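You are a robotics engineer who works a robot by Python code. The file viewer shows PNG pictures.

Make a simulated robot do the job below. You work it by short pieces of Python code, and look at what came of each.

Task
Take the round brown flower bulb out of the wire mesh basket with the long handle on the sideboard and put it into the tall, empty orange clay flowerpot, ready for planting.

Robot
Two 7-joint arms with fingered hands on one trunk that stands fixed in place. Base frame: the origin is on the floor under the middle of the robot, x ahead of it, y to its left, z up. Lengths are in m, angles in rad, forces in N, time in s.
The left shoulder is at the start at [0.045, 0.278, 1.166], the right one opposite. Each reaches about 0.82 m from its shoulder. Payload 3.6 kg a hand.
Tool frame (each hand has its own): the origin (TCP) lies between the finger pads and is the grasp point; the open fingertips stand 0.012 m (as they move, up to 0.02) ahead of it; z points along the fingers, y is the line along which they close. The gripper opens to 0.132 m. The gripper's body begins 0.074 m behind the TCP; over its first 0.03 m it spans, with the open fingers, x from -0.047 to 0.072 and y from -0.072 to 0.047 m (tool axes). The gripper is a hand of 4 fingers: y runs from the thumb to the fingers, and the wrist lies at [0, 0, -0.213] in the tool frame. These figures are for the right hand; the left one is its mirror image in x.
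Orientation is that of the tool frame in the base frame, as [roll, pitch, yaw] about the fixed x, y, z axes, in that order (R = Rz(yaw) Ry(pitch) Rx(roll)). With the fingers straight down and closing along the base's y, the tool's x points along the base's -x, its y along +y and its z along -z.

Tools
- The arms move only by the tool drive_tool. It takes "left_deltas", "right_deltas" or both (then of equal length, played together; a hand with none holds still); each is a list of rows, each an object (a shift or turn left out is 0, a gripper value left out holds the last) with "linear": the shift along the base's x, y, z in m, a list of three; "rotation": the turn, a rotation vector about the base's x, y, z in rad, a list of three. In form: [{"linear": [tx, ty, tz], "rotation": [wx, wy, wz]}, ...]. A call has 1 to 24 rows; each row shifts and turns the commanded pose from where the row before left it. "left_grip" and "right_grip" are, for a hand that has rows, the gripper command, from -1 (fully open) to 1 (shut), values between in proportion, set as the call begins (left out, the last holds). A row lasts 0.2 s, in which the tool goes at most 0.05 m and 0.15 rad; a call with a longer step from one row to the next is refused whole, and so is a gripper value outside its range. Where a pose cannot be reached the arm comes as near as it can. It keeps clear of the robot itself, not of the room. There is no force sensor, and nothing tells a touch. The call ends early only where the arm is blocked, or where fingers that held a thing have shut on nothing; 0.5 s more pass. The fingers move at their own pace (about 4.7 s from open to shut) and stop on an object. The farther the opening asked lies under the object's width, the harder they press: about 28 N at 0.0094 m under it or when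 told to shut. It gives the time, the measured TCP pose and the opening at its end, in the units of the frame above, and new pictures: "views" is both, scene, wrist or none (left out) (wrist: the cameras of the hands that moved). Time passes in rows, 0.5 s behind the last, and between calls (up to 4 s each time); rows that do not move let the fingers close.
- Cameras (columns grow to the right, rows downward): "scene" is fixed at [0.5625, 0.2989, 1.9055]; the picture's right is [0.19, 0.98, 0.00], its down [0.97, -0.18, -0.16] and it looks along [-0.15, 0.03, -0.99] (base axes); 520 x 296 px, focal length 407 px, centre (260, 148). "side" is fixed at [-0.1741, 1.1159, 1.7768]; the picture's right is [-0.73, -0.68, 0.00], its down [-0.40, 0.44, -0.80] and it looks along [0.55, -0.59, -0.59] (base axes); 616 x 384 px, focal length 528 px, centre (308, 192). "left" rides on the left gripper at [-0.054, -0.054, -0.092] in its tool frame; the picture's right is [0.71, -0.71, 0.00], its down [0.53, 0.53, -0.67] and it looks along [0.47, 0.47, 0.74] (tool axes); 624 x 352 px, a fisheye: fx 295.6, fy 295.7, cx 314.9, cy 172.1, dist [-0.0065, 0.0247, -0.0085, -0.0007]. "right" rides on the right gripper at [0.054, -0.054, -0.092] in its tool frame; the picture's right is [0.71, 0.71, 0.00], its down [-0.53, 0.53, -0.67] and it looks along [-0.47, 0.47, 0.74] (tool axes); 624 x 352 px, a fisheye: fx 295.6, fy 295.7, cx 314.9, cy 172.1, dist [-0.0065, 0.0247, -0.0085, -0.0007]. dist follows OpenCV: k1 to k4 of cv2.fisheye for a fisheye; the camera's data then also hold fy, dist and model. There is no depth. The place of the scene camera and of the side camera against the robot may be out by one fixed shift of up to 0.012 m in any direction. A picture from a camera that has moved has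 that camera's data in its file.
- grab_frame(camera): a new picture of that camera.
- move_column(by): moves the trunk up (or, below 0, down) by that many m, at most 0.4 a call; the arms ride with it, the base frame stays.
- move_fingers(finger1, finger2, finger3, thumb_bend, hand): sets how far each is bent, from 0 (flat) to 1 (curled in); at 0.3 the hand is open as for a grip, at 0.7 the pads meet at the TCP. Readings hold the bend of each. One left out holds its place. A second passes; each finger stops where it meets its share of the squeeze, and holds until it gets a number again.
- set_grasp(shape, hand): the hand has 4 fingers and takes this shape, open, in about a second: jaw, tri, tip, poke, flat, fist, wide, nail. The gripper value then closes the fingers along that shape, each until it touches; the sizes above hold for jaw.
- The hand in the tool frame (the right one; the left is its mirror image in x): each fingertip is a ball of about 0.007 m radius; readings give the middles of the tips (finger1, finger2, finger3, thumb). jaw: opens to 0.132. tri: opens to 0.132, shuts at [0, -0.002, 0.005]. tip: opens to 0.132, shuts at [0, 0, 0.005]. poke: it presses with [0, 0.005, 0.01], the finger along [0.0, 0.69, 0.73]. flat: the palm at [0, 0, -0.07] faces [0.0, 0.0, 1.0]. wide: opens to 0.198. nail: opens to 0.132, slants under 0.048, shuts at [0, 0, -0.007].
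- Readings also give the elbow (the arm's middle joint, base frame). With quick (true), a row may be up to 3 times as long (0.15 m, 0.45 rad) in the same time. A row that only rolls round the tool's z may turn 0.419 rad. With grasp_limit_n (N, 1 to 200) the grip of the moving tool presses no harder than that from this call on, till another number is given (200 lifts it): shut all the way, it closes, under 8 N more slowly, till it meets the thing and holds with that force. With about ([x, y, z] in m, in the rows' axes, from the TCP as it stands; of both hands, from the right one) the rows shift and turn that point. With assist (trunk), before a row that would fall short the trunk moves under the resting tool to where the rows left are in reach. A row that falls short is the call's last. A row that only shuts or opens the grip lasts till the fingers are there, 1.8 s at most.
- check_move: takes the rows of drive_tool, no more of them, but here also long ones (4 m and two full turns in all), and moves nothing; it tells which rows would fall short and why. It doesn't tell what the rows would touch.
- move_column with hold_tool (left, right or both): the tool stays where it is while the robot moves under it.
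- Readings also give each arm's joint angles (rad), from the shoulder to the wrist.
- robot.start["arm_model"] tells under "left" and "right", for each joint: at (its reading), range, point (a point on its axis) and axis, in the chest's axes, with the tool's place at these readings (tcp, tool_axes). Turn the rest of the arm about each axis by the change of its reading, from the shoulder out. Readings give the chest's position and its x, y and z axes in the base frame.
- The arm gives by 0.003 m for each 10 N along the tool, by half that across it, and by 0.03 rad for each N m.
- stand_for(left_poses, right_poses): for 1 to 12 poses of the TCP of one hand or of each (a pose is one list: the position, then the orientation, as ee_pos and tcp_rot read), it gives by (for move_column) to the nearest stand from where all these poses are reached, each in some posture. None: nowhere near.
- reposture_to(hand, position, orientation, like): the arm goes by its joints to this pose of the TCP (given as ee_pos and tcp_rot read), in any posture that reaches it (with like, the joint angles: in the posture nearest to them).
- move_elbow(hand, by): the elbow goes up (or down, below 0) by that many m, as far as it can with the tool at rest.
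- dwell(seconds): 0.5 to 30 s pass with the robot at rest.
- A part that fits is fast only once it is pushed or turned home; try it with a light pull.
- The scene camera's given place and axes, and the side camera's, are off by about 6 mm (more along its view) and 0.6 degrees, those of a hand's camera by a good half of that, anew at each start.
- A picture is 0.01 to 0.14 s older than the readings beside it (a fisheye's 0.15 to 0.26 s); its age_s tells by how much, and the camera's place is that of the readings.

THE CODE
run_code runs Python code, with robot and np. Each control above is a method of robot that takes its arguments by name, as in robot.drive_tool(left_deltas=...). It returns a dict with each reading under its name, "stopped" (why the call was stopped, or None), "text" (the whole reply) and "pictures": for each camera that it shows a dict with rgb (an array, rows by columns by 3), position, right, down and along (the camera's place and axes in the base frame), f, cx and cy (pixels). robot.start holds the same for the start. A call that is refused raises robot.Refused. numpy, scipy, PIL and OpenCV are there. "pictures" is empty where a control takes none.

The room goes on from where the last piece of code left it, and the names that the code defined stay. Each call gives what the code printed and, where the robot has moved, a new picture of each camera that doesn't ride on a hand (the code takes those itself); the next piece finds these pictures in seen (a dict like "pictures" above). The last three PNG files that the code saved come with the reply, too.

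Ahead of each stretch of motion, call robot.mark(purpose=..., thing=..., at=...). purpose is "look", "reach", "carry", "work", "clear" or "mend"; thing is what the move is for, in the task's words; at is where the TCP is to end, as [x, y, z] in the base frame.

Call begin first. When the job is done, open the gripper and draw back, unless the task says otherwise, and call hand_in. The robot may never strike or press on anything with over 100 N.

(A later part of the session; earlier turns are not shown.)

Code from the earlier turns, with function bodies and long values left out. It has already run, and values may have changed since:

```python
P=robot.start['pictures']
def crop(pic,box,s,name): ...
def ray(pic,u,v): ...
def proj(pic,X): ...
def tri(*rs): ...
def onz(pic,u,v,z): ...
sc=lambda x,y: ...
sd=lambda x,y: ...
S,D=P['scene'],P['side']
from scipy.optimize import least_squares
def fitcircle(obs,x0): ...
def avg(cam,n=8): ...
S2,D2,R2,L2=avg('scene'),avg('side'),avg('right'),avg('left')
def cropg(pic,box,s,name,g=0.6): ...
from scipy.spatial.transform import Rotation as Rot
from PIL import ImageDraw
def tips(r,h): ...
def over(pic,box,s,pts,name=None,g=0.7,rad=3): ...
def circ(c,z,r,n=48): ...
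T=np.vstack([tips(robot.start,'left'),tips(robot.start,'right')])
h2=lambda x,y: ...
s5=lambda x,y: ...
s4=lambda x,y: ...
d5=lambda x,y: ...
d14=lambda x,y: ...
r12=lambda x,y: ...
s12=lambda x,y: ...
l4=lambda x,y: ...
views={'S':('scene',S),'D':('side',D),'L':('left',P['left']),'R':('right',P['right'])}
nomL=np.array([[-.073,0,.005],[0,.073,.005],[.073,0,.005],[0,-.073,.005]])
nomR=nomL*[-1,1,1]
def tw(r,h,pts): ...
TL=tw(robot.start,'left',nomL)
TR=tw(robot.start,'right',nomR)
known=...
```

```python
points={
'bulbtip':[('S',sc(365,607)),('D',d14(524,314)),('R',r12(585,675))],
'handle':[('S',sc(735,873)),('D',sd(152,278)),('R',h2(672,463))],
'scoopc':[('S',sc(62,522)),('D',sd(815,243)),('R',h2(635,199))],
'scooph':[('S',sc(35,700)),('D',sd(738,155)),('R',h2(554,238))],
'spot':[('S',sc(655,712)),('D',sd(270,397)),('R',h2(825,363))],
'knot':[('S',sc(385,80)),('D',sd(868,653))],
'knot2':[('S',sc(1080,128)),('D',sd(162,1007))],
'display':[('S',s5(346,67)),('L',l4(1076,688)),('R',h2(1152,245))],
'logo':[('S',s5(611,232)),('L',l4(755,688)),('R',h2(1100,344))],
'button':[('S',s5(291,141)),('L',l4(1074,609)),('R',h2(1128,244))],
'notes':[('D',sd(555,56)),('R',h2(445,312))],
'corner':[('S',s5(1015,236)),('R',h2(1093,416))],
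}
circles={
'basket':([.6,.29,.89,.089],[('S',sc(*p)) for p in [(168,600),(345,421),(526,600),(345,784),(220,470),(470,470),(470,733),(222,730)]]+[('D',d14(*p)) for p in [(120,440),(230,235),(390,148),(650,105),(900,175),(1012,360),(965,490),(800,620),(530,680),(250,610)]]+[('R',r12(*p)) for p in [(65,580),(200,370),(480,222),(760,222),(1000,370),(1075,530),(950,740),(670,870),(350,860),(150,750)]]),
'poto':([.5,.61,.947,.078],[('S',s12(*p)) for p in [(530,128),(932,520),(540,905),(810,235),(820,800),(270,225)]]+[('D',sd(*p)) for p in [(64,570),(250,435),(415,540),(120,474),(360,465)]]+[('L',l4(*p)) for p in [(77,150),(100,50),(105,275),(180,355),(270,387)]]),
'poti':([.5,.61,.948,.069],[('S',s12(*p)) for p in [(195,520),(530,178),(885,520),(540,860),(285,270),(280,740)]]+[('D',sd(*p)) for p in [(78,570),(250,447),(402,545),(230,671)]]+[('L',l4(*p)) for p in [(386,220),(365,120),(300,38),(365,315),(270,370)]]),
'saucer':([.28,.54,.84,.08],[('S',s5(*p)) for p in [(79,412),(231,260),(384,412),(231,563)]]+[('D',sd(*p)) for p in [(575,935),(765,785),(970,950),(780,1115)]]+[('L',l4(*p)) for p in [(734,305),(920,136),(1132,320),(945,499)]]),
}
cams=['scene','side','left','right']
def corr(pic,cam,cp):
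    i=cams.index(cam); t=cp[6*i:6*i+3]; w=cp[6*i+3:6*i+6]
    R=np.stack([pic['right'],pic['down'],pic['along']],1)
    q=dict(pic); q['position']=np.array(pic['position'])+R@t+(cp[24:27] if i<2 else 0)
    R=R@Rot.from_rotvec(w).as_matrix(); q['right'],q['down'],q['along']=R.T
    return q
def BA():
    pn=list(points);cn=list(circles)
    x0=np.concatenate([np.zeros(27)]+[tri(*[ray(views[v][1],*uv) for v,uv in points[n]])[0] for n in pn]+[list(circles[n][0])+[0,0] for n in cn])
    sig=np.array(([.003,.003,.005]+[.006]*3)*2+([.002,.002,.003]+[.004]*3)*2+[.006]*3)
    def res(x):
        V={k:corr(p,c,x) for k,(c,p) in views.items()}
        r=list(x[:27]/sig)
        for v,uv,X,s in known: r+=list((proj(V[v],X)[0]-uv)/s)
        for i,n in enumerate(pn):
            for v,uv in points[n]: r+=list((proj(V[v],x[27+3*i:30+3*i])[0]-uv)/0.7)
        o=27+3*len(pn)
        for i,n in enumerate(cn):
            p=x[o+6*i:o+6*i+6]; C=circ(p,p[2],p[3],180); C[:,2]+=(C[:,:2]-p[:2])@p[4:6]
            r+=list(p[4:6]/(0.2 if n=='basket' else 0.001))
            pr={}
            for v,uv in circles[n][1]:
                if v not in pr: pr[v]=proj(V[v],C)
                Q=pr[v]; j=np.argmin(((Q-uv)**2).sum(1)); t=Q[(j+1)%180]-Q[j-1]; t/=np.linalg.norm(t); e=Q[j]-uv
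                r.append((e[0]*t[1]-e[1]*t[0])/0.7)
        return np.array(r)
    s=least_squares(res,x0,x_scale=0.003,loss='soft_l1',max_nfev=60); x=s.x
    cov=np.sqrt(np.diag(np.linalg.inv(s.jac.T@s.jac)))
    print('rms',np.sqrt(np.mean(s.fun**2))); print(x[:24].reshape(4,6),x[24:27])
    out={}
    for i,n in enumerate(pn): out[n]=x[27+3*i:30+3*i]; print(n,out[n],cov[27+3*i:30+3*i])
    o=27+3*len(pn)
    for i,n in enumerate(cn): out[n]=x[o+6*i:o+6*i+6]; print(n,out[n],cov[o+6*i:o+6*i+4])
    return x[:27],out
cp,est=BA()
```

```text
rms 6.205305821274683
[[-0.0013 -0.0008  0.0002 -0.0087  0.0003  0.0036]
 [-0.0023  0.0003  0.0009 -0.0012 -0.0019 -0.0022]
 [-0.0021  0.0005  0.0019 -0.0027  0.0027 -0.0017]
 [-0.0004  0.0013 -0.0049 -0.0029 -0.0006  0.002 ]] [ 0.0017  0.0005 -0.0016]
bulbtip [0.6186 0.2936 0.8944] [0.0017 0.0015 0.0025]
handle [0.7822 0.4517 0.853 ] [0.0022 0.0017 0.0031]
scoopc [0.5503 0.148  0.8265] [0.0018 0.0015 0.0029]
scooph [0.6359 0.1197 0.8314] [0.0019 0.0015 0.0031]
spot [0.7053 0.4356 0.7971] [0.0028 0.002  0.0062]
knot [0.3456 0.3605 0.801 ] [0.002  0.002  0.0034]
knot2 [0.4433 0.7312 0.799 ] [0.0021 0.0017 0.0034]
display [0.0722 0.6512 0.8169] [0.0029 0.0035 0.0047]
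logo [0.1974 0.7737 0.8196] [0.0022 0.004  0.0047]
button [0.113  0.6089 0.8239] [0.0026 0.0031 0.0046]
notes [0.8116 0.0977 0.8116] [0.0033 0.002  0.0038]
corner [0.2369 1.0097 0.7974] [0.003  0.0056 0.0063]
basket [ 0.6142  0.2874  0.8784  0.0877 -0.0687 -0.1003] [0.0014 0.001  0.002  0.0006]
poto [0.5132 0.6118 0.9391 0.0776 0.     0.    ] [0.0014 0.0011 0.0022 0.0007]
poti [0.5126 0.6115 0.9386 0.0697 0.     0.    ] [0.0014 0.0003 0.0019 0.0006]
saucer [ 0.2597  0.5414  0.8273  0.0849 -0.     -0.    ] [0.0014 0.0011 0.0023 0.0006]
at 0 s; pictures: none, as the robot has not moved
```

```python
points['spot']=points['spot'][:2]
cp,est=BA()
Sc,Dc,Rc=corr(S2,'scene',cp),corr(D2,'side',cp),corr(R2,'right',cp)
print('body',tri(ray(Sc,*sc(346,597)),ray(Dc,*d14(568,545)),ray(Rc,*r12(552,420))))
for z in [.83,.84,.85]: print(onz(Sc,*sc(346,597),z))
cropg(Sc,(235,205,285,255),18,'a.png',0.5)
print(robot.check_move(left_deltas=[{'linear':[0.32,-0.10,-0.19]},{'linear':[0,0,-0.15]},{'linear':[0,0,0.18]},{'linear':[-0.1,0.325,0]},{'linear':[0,0,-0.16]},{'linear':[0,0,0.18]}])['text'])
```

```text
rms 0.5165701289258106
[[-0.0014 -0.0008  0.0001 -0.0089  0.0006  0.0038]
 [-0.0024  0.0003  0.0009 -0.0013 -0.0019 -0.0016]
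 [-0.0021  0.0006  0.0019 -0.0025  0.0026 -0.0019]
 [-0.0004  0.0014 -0.0048 -0.0022 -0.0003  0.0018]] [ 0.0017  0.0004 -0.0014]
bulbtip [0.6186 0.2936 0.8942] [0.0017 0.0016 0.0027]
handle [0.7823 0.4516 0.8528] [0.0025 0.002  0.0032]
scoopc [0.5502 0.1479 0.8263] [0.0019 0.0016 0.0032]
scooph [0.6359 0.1196 0.8312] [0.0021 0.0016 0.0033]
spot [0.7067 0.4353 0.7995] [0.0026 0.0022 0.004 ]
knot [0.3457 0.3605 0.8009] [0.002  0.0022 0.0037]
knot2 [0.4435 0.7313 0.7991] [0.0021 0.0024 0.0036]
display [0.0718 0.6517 0.8162] [0.003  0.0036 0.0048]
logo [0.1972 0.7743 0.8189] [0.0023 0.0043 0.0048]
button [0.1127 0.6093 0.8233] [0.0026 0.0033 0.0046]
notes [0.8114 0.0977 0.8115] [0.0036 0.002  0.0041]
corner [0.2366 1.0108 0.7962] [0.003  0.0061 0.0063]
basket [ 0.6142  0.2873  0.8782  0.0878 -0.0695 -0.1004] [0.0015 0.0012 0.0022 0.0006]
poto [0.5134 0.6118 0.9391 0.0776 0.     0.    ] [0.0014 0.0017 0.0023 0.0008]
poti [0.5128 0.6116 0.9387 0.0697 0.     0.    ] [0.0014 0.0017 0.0021 0.0006]
saucer [ 0.2599  0.5415  0.8273  0.0849 -0.     -0.    ] [0.0014 0.0015 0.0025 0.0006]
body (array([0.6146, 0.2859, 0.835 ]), [np.float64(0.00020761505433751956), np.float64(0.0003757362356582025), np.float64(0.00018854351592669752)])
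[0.6151 0.2859 0.83  ]
[0.6146 0.286  0.84  ]
[0.6141 0.2861 0.85  ]
every row is in reach
left fingertips at the last pose, as now bent (base frame): [[0.582, 0.611, 1.042], [0.509, 0.684, 1.042], [0.436, 0.611, 1.042], [0.509, 0.538, 1.042]]
at 0 s; pictures: scene, side, a.png
```

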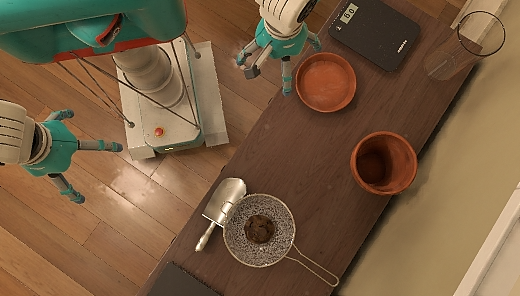

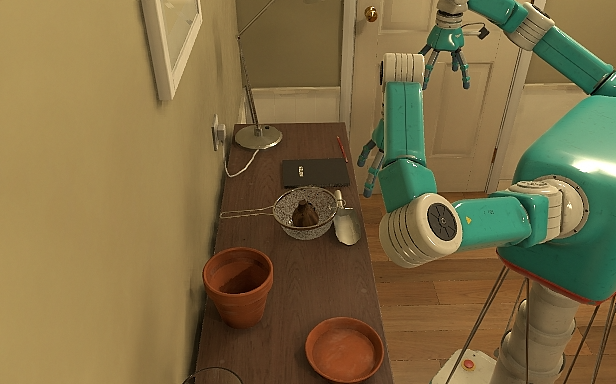

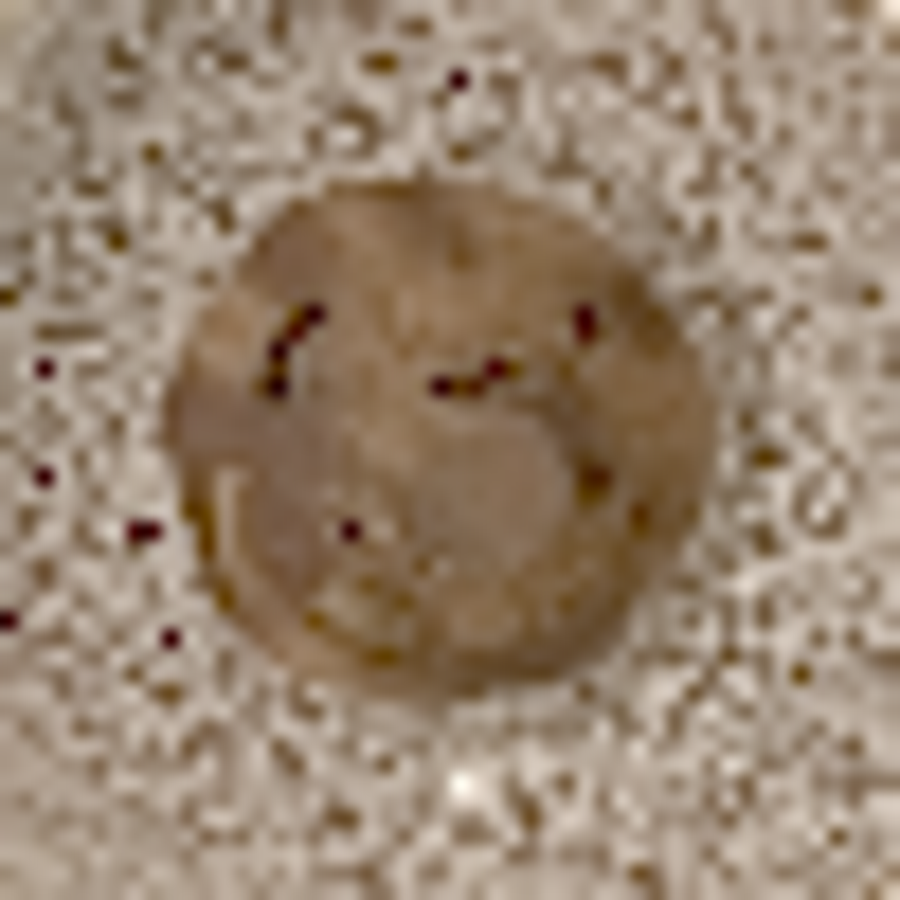

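```python
R0=Rot.from_matrix(np.diag([-1.,1,-1]))
cmd={'p':np.array(robot.start['left_ee_pos']),'R':Rot.from_euler('xyz',robot.start['left_tcp_rot'])}
from math import comb
def plan(ctrl,R1,n):
    C=np.array([cmd['p']]+[np.array(c,float) for c in ctrl]); k=len(C)-1
    t=np.linspace(0,1,400)[:,None]
    B=sum(comb(k,i)*t**i*(1-t)**(k-i)*C[i] for i in range(k+1))
    L=np.r_[0,np.cumsum(np.linalg.norm(np.diff(B,axis=0),axis=1))]
    u=np.linspace(0,1,n+1); s=0.8*(3*u**2-2*u**3)+0.2*u
    Q=np.stack([np.interp(s*L[-1],L,B[:,j]) for j in range(3)],1)
    w=(R1*cmd['R'].inv()).as_rotvec()
    rows=[{'linear':(Q[i+1]-Q[i]).tolist(),'rotation':(w*(s[i+1]-s[i])).tolist()} for i in range(n)]
    return rows,Q
def go(ctrl,R1,n,**kw):
    rows,Q=plan(ctrl,R1,n)
    r=robot.drive_tool(left_deltas=rows,**kw)
    cmd['p']=Q[-1];cmd['R']=R1
    show(r); return r
def show(r):
    print('stopped',r['stopped'],'t',r['time'])
    for k in r:
        if k.startswith('left_'): print(k,r[k])
body=np.array([0.6146,0.286,0.835])
ax=np.array([0.068,0.108,1.]);ax/=np.linalg.norm(ax)
w=np.cross([0,0,1.],ax); Rg=Rot.from_rotvec(w/np.linalg.norm(w)*np.arcsin(np.linalg.norm(w)))*R0
hov=body+ax*0.112
ctrl=[[0.52,0.33,1.14],hov+ax*0.10,hov]
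rows,Q=plan(ctrl,Rg,15); print(max(np.linalg.norm(r['linear']) for r in rows))
chk=robot.check_move(left_deltas=rows)['text'];print(chk)
if chk.startswith('every row'):
    robot.mark(purpose='reach',thing='round brown flower bulb',at=(body+ax*0.02).tolist())
    r1=go(ctrl,Rg,15,left_grip=-0.5)
    L3=avg('left',3);D3=avg('side',4);S3=avg('scene',4)
    over(corr(L3,'left',cp),(0,0,624,352),2,np.vstack([body,est['bulbtip'],circ(body,body[2],0.038,24),tips(r1,'left')]),'a.png',rad=2)
    over(corr(D3,'side',cp),(245,100,365,245),7,np.vstack([body,tips(r1,'left')]),'b.png',rad=2)
```

```text
0.04196705799384318
every row is in reach
left fingertips at the last pose, as now bent (base frame): [[0.692, 0.297, 0.937], [0.619, 0.37, 0.935], [0.547, 0.298, 0.947], [0.62, 0.225, 0.95]]
stopped None t 4.2
left_ee_pos [0.6203, 0.297, 0.9487]
left_tcp_rot [-3.036, -0.071, 3.14]
left_finger_gap 0.0989
left_shape jaw
left_bend [0.4, 0.4, 0.4, 0.4]
left_fingertips [[-0.0558, -0.0001, 0.0044], [-0.0004, 0.0562, 0.0048], [0.0556, -0.0001, 0.0046], [-0.0001, -0.0564, 0.0049]]
left_joint angles [1.459, 0.653, -1.215, 0.62, -1.487, 1.609, -1.319]
left_elbow [0.349, 0.3638, 1.1635]
at 4 s; pictures: scene, side, a.png, b.png
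```

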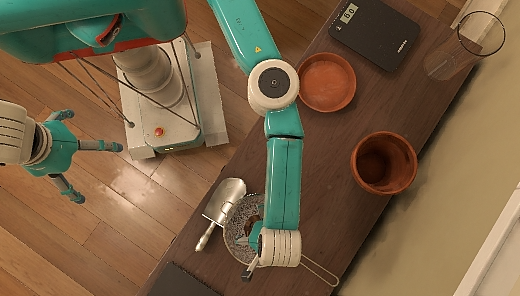

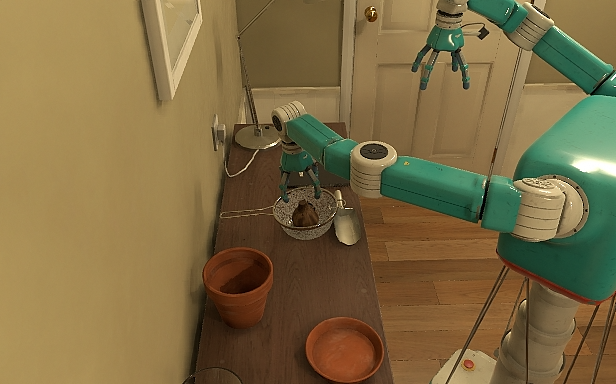

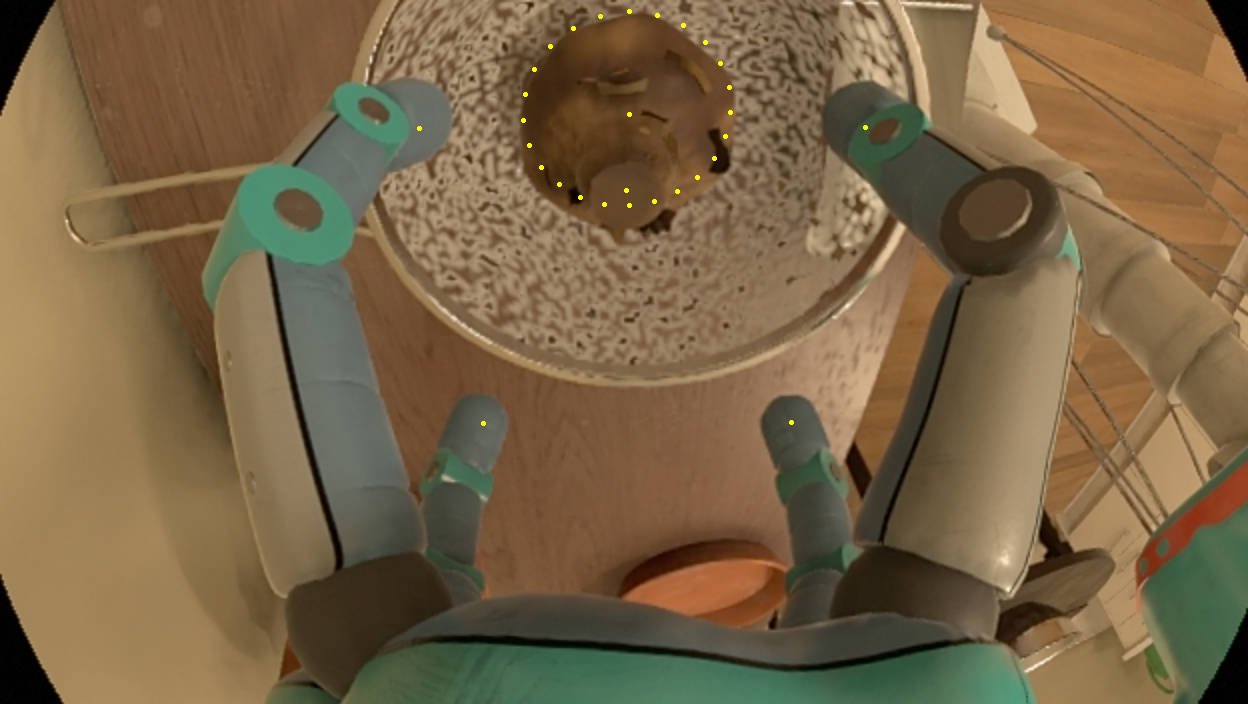

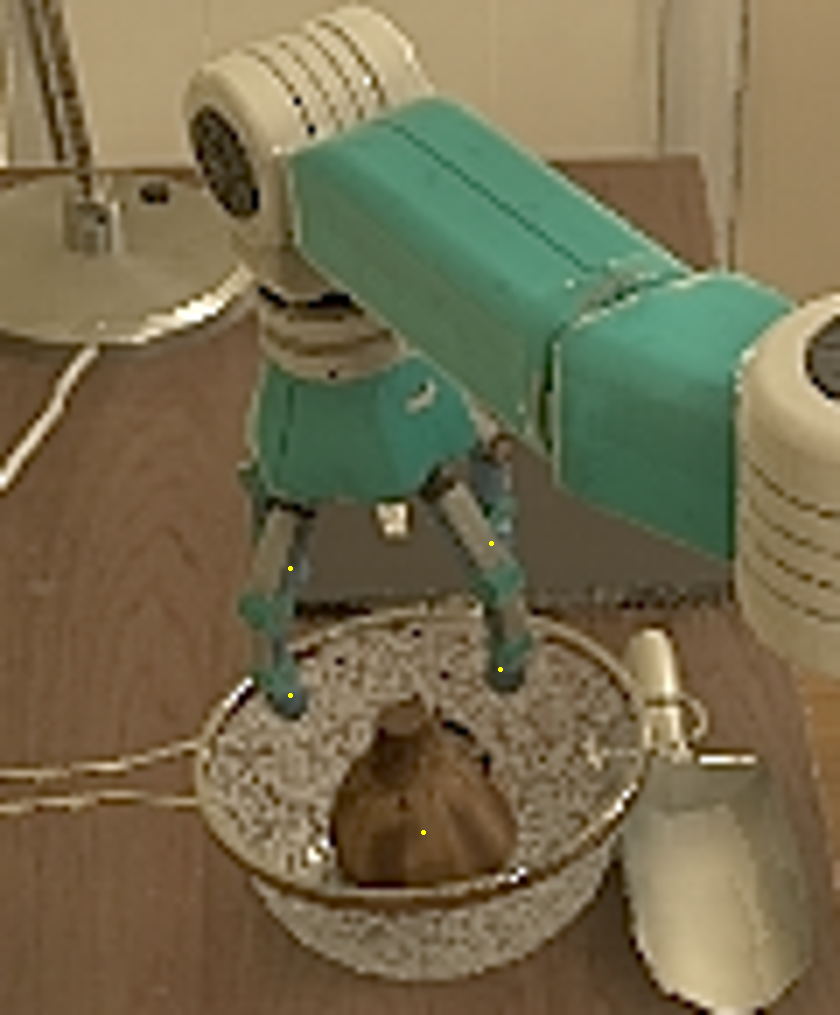

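```python
def toolray(r,pic,uv):
    o,d=ray(corr(pic,'left',cp),*uv); R=Rot.from_euler('xyz',r['left_tcp_rot']).as_matrix()
    return R.T@(o-np.array(r['left_ee_pos'])),R.T@d
for nm,r,pic,pts in [('open',robot.start,L2,[(308,210),(333,85),(966,212),(943,86)]),('0.1',r1,L3,[(298,208),(374,110),(995,210),(884,131)])]:
    for i,p in enumerate(pts):
        o,d=toolray(r,pic,h2(*p)); a=1 if i<2 else 0
        print(nm,i,o+d*(-0.009-o[a])/d[a])
cropg(L3,(240,0,390,130),8,'a.png',0.6)
R3=avg('right',6)
cropg(R3,(310,135,375,195),16,'b.png',0.7)
cropg(D3,(285,192,325,232),24,'c.png',0.6)
print(R3['position'],r1['chest position'])
```

```text
open 0 [-0.0583 -0.009  -0.0406]
open 1 [-0.0677 -0.009  -0.0162]
open 2 [-0.009  -0.0585 -0.0409]
open 3 [-0.009  -0.0684 -0.0171]
0.1 0 [-0.061  -0.009  -0.0422]
0.1 1 [-0.0625 -0.009  -0.0159]
0.1 2 [-0.009  -0.0609 -0.0421]
0.1 3 [-0.009  -0.0573 -0.0151]
[ 0.3657 -0.0428  1.3259] [0.006, 0.0004, 1.1511]
at 4 s; pictures: a.png, b.png, c.png
```

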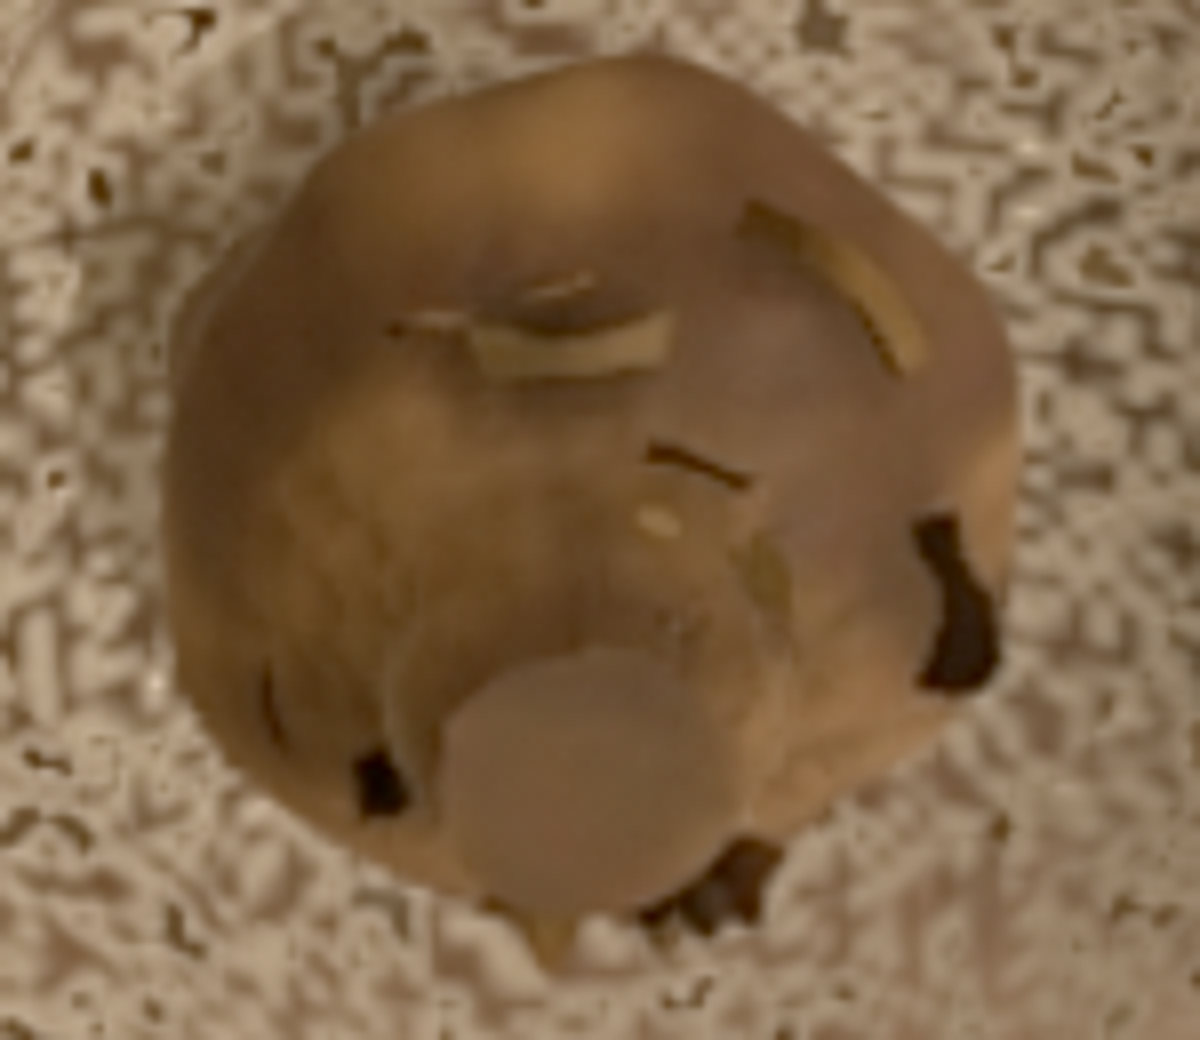

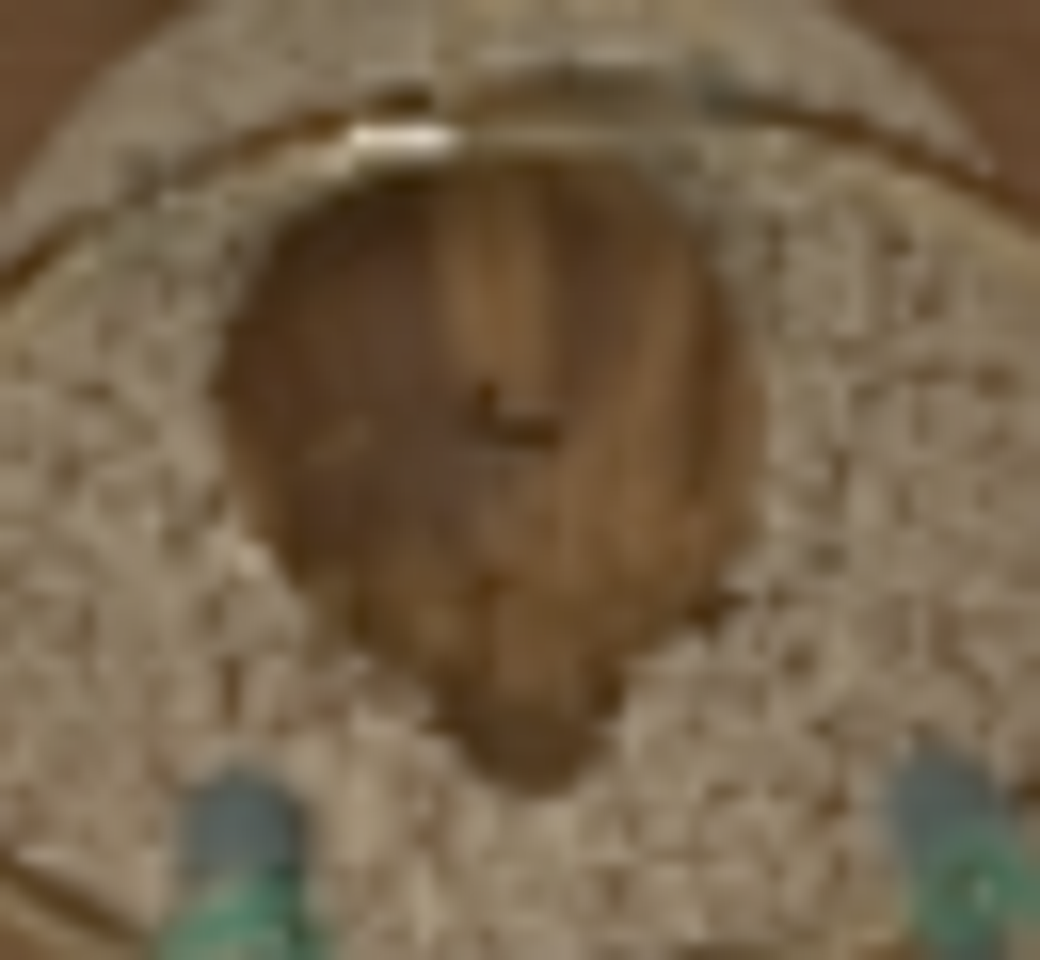

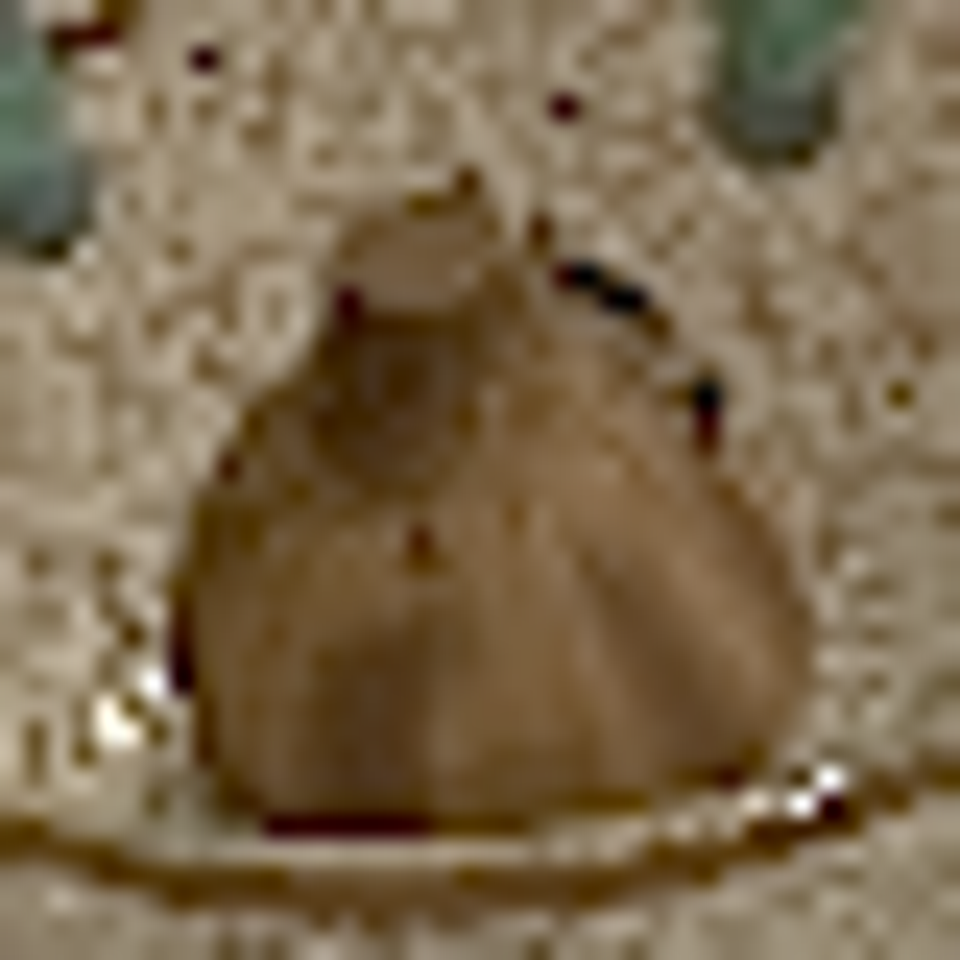

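```python
views['L3']=('left',L3);views['R3']=('right',R3)
l8=lambda x,y:(240+x/8,y/8); d24=lambda x,y:(285+x/24,192+y/24); r16=lambda x,y:(310+x/16,135+y/16); d7=lambda x,y:(245+x/7,100+y/7)
points['bulbtip']=[('S',(235+497/18,205+488/18)),('D',d24(417,258)),('R3',r16(535,742)),('L3',l8(588,782))]
points['handle'].append(('L3',h2(69,222)))
circles['basket'][1].extend([('L3',h2(*p)) for p in [(366,60),(385,235),(470,328),(560,368),(660,380),(760,358),(840,315),(905,240),(920,70)]])
n1=np.array([[-.056,0,.0047],[0,.056,.0047],[.056,0,.0047],[0,-.056,.0047]]);T1=tw(r1,'left',n1)
known+=[('D',d7(290,699),T1[1],1),('D',d7(503,674),T1[2],1),('L3',h2(480,420),T1[1],2),('L3',h2(789,421),T1[2],2),('R3',r16(242,825),T1[3],1.5),('R3',r16(945,805),T1[2],1.5)]
cp,est=BA()
tipc=est['bulbtip']
Lc,Dc,Rc=corr(L3,'left',cp),corr(D3,'side',cp),corr(R3,'right',cp)
print('neck top dia',np.linalg.norm(onz(Lc,*l8(440,782),tipc[2])-onz(Lc,*l8(737,782),tipc[2])))
Rt=(Rg*R0.inv()).as_matrix()
def ring(d,r): return circ((0,0),-d,r,28)@Rt.T+tipc
pts=np.vstack([ring(0,.0105),ring(.018,.0135),ring(.059,.038)])
over(Lc,(240,0,390,130),7,pts,'a.png',0.6,2);over(Rc,(310,135,375,195),14,pts,'b.png',0.7,2);over(Dc,(285,192,325,232),22,pts,'c.png',0.6,2)
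```

```text
rms 0.631205998376814
[[-0.0015 -0.0008 -0.0008 -0.0084  0.0017  0.0029]
 [-0.0021  0.0009  0.002   0.001  -0.0024 -0.0005]
 [-0.0014  0.0005  0.0017 -0.0039  0.0008 -0.0044]
 [-0.0005  0.001  -0.0041 -0.0064  0.0014  0.001 ]] [ 0.0014 -0.0003 -0.003 ]
bulbtip [0.6183 0.2937 0.8969] [0.0009 0.0007 0.0015]
handle [0.7807 0.452  0.857 ] [0.0012 0.0016 0.0018]
scoopc [0.5501 0.149  0.8293] [0.0016 0.0014 0.0026]
scooph [0.6353 0.1209 0.8345] [0.0016 0.0014 0.0027]
spot [0.7056 0.4356 0.8031] [0.0022 0.002  0.0035]
knot [0.3459 0.361  0.8036] [0.0018 0.0021 0.0032]
knot2 [0.4432 0.7307 0.8023] [0.0019 0.0019 0.0031]
display [0.0725 0.6513 0.8184] [0.0029 0.0036 0.0046]
logo [0.1976 0.7734 0.8221] [0.0021 0.0041 0.0045]
button [0.1134 0.609  0.8255] [0.0025 0.0032 0.0045]
notes [0.8096 0.0994 0.8157] [0.0029 0.0018 0.0033]
corner [0.2368 1.0087 0.8006] [0.0028 0.0058 0.0059]
basket [ 0.6136  0.2882  0.8813  0.0879 -0.0827 -0.1104] [0.0008 0.0009 0.0012 0.0005]
poto [0.5128 0.6116 0.9415 0.0774 0.     0.    ] [0.0012 0.0014 0.002  0.0007]
poti [0.5122 0.6112 0.9409 0.0696 0.     0.    ] [0.0013 0.0014 0.0019 0.0006]
saucer [ 0.2602  0.5415  0.8296  0.0846 -0.     -0.    ] [0.0013 0.0013 0.002  0.0005]
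neck top dia 0.020368384070541163
at 4 s; pictures: a.png, b.png, c.png
```

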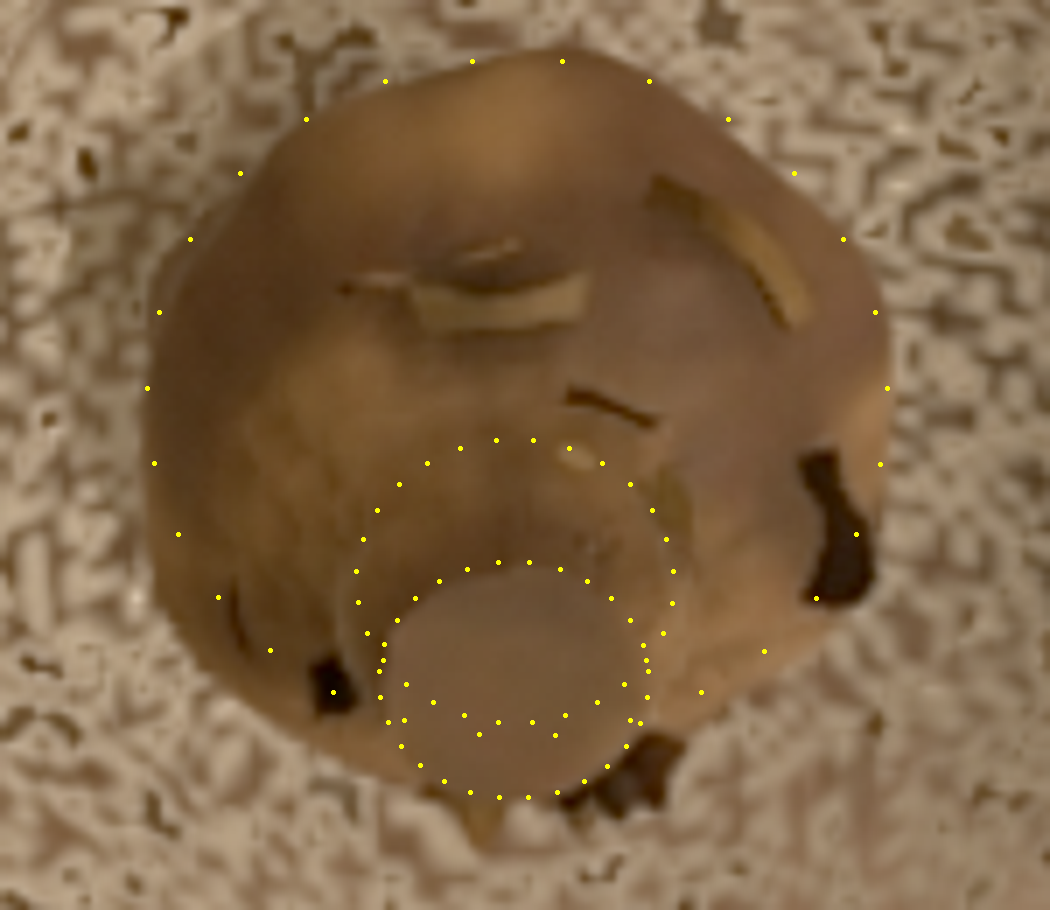

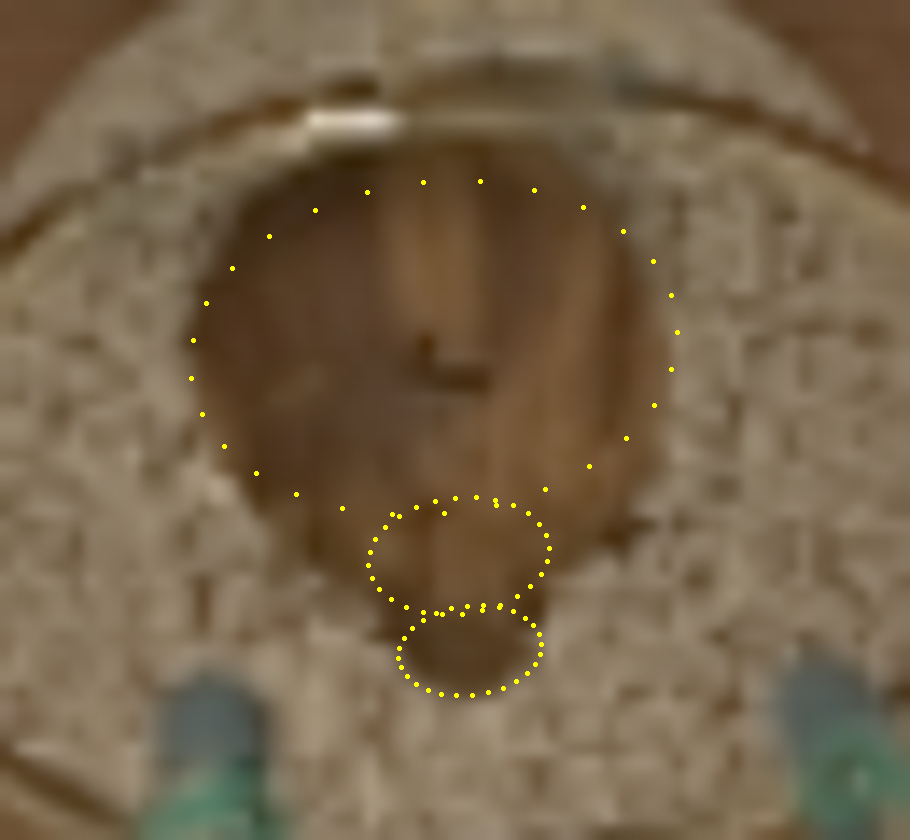

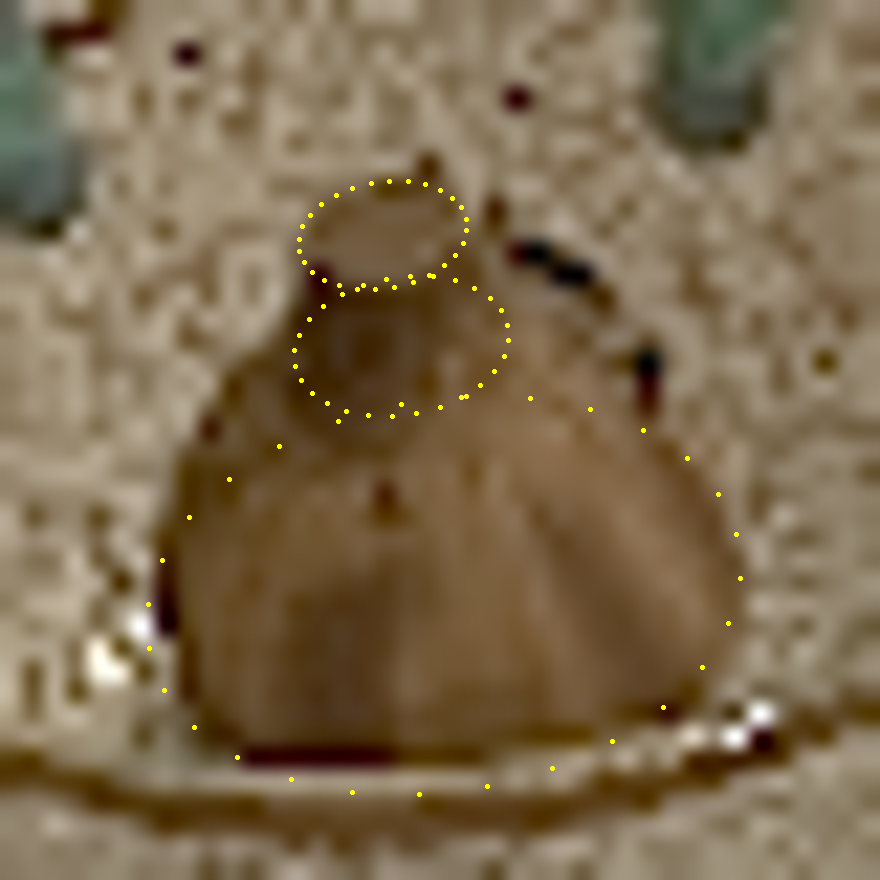

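```python
g=robot.grab_frame(camera='left'); print(g.keys()); print(g.get('left_ee_pos'),cmd['p'])
def tcp_from_cam(pic):
    Rc_=np.stack([pic['right'],pic['down'],pic['along']],1)
    p0=P['left'];R00=Rot.from_euler('xyz',robot.start['left_tcp_rot']).as_matrix()
    Rtc=R00.T@np.stack([p0['right'],p0['down'],p0['along']],1)
    R=Rc_@np.linalg.inv(Rtc); return pic['position']-R@np.array([-.054,-.054,-.092]),R
print(tcp_from_cam(L3)[0],tcp_from_cam(P['left'])[0])
grasp=np.array([0.6183,0.2937,0.896])-0.005*ax
robot.mark(purpose='reach',thing='round brown flower bulb',at=grasp.tolist())
r2=go([grasp],Rg,6,left_grip=0.33,grasp_limit_n=14)
L4=avg('left',3);D4=avg('side',4);R4=avg('right',4)
print(tcp_from_cam(L4)[0],cmd['p'])
pts=np.vstack([ring(0,.0102),tips(r2,'left')])
over(corr(L4,'left',cp),(140,0,490,260),3,pts,'a.png',rad=2)
over(corr(D4,'side',cp),(270,165,340,235),12,pts,'b.png',rad=2)
over(corr(R4,'right',cp),(305,135,385,215),11,pts,'c.png',rad=2)
```

```text
dict_keys(['stopped', 'text', 'taken', 'pictures'])
None [0.6222 0.298  0.9461]
[0.621 0.297 0.949] [0.2904 0.3857 1.186 ]
stopped None t 5.9
left_ee_pos [0.6153, 0.2946, 0.8917]
left_tcp_rot [-3.036, -0.071, 3.14]
left_finger_gap 0.0409
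left_shape jaw
left_bend [0.61, 0.61, 0.61, 0.57]
left_fingertips [[-0.023, -0.0003, 0.0035], [-0.0003, 0.0229, 0.0041], [0.0224, -0.0006, 0.0037], [-0.0002, -0.0265, 0.0046]]
left_joint angles [1.374, 0.63, -1.227, 0.642, -1.503, 1.515, -1.309]
left_elbow [0.3441, 0.3655, 1.1353]
[0.6145 0.292  0.8936] [0.618  0.2932 0.891 ]
at 6 s; pictures: scene, side, a.png, b.png, c.png
```

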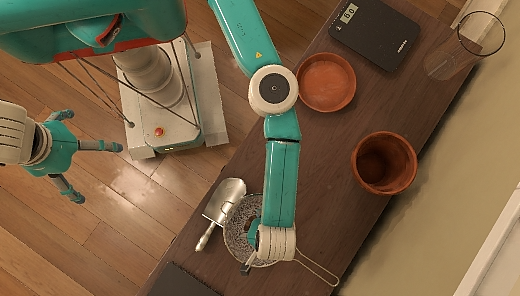

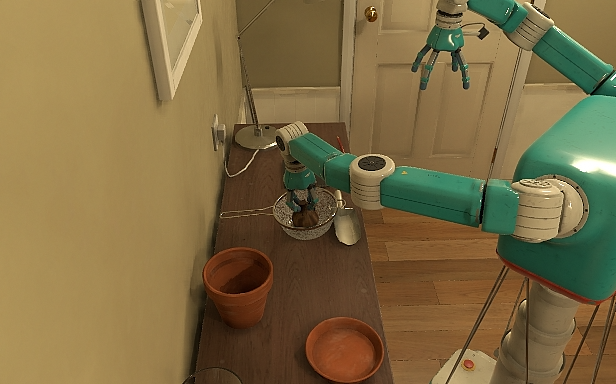

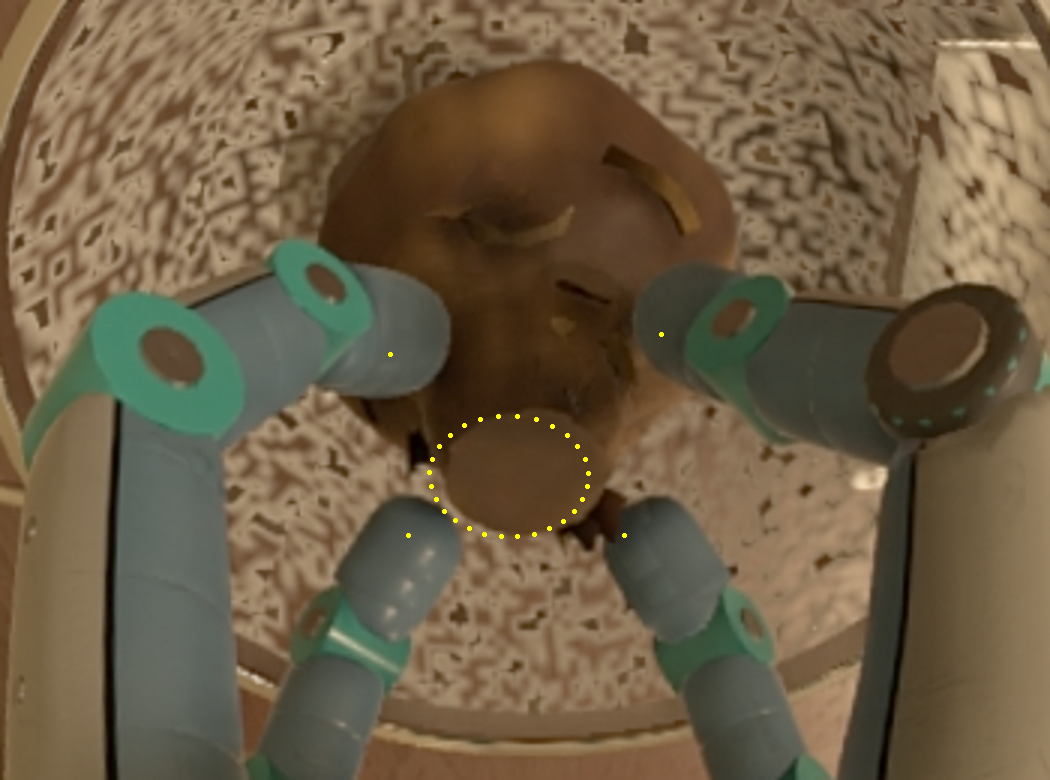

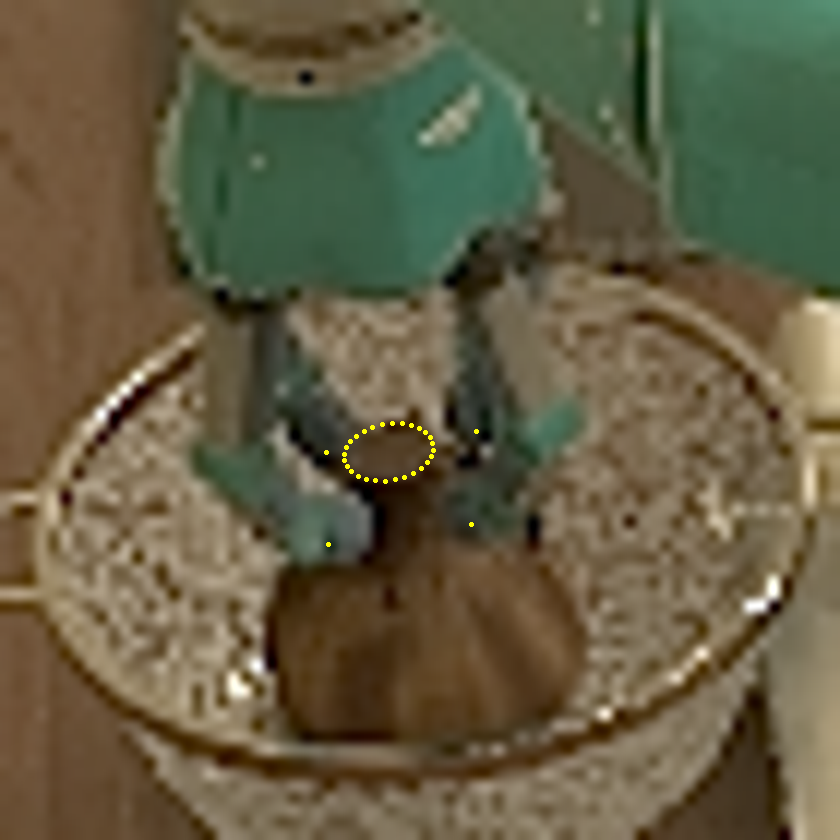

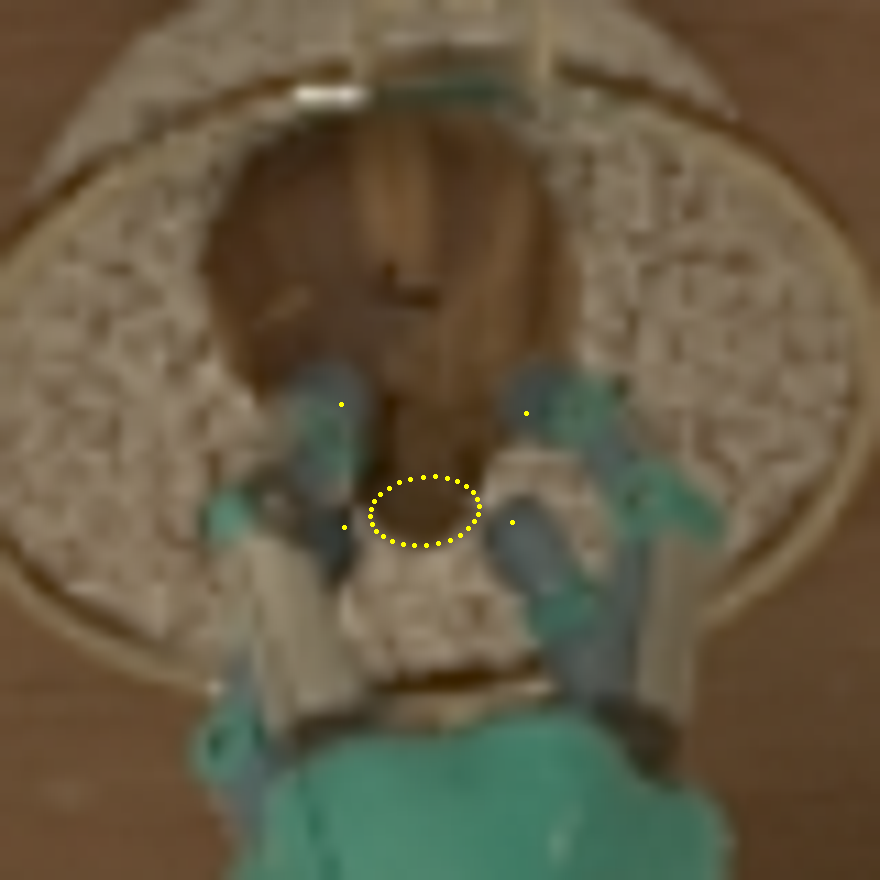

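```python
d=-0.0015*ax+np.array([0.0005,0,0])
r3=robot.drive_tool(left_deltas=[{'linear':d.tolist()},{},{}],left_grip=1,grasp_limit_n=14); cmd['p']=cmd['p']+d
show(r3)
L5=avg('left',3);D5=avg('side',4);R5=avg('right',4)
pts=np.vstack([ring(0,.0102),tips(r3,'left')])
over(corr(L5,'left',cp),(140,0,490,260),3,pts,'a.png',rad=2)
over(corr(D5,'side',cp),(270,165,340,235),12,pts,'b.png',rad=2)
over(corr(R5,'right',cp),(305,135,385,215),11,pts,'c.png',rad=2)
```

```text
stopped None t 7.1
left_ee_pos [0.616, 0.2928, 0.8909]
left_tcp_rot [-3.036, -0.071, 3.14]
left_finger_gap 0.0207
left_shape jaw
left_bend [0.63, 0.63, 0.65, 0.63]
left_fingertips [[-0.0193, 0.0009, 0.0046], [0.0004, 0.017, 0.0067], [0.0166, -0.0002, 0.0046], [0.0005, -0.017, 0.0052]]
left_joint angles [1.374, 0.627, -1.227, 0.637, -1.503, 1.515, -1.312]
left_elbow [0.3464, 0.3628, 1.1322]
at 7 s; pictures: scene, side, a.png, b.png, c.png
```

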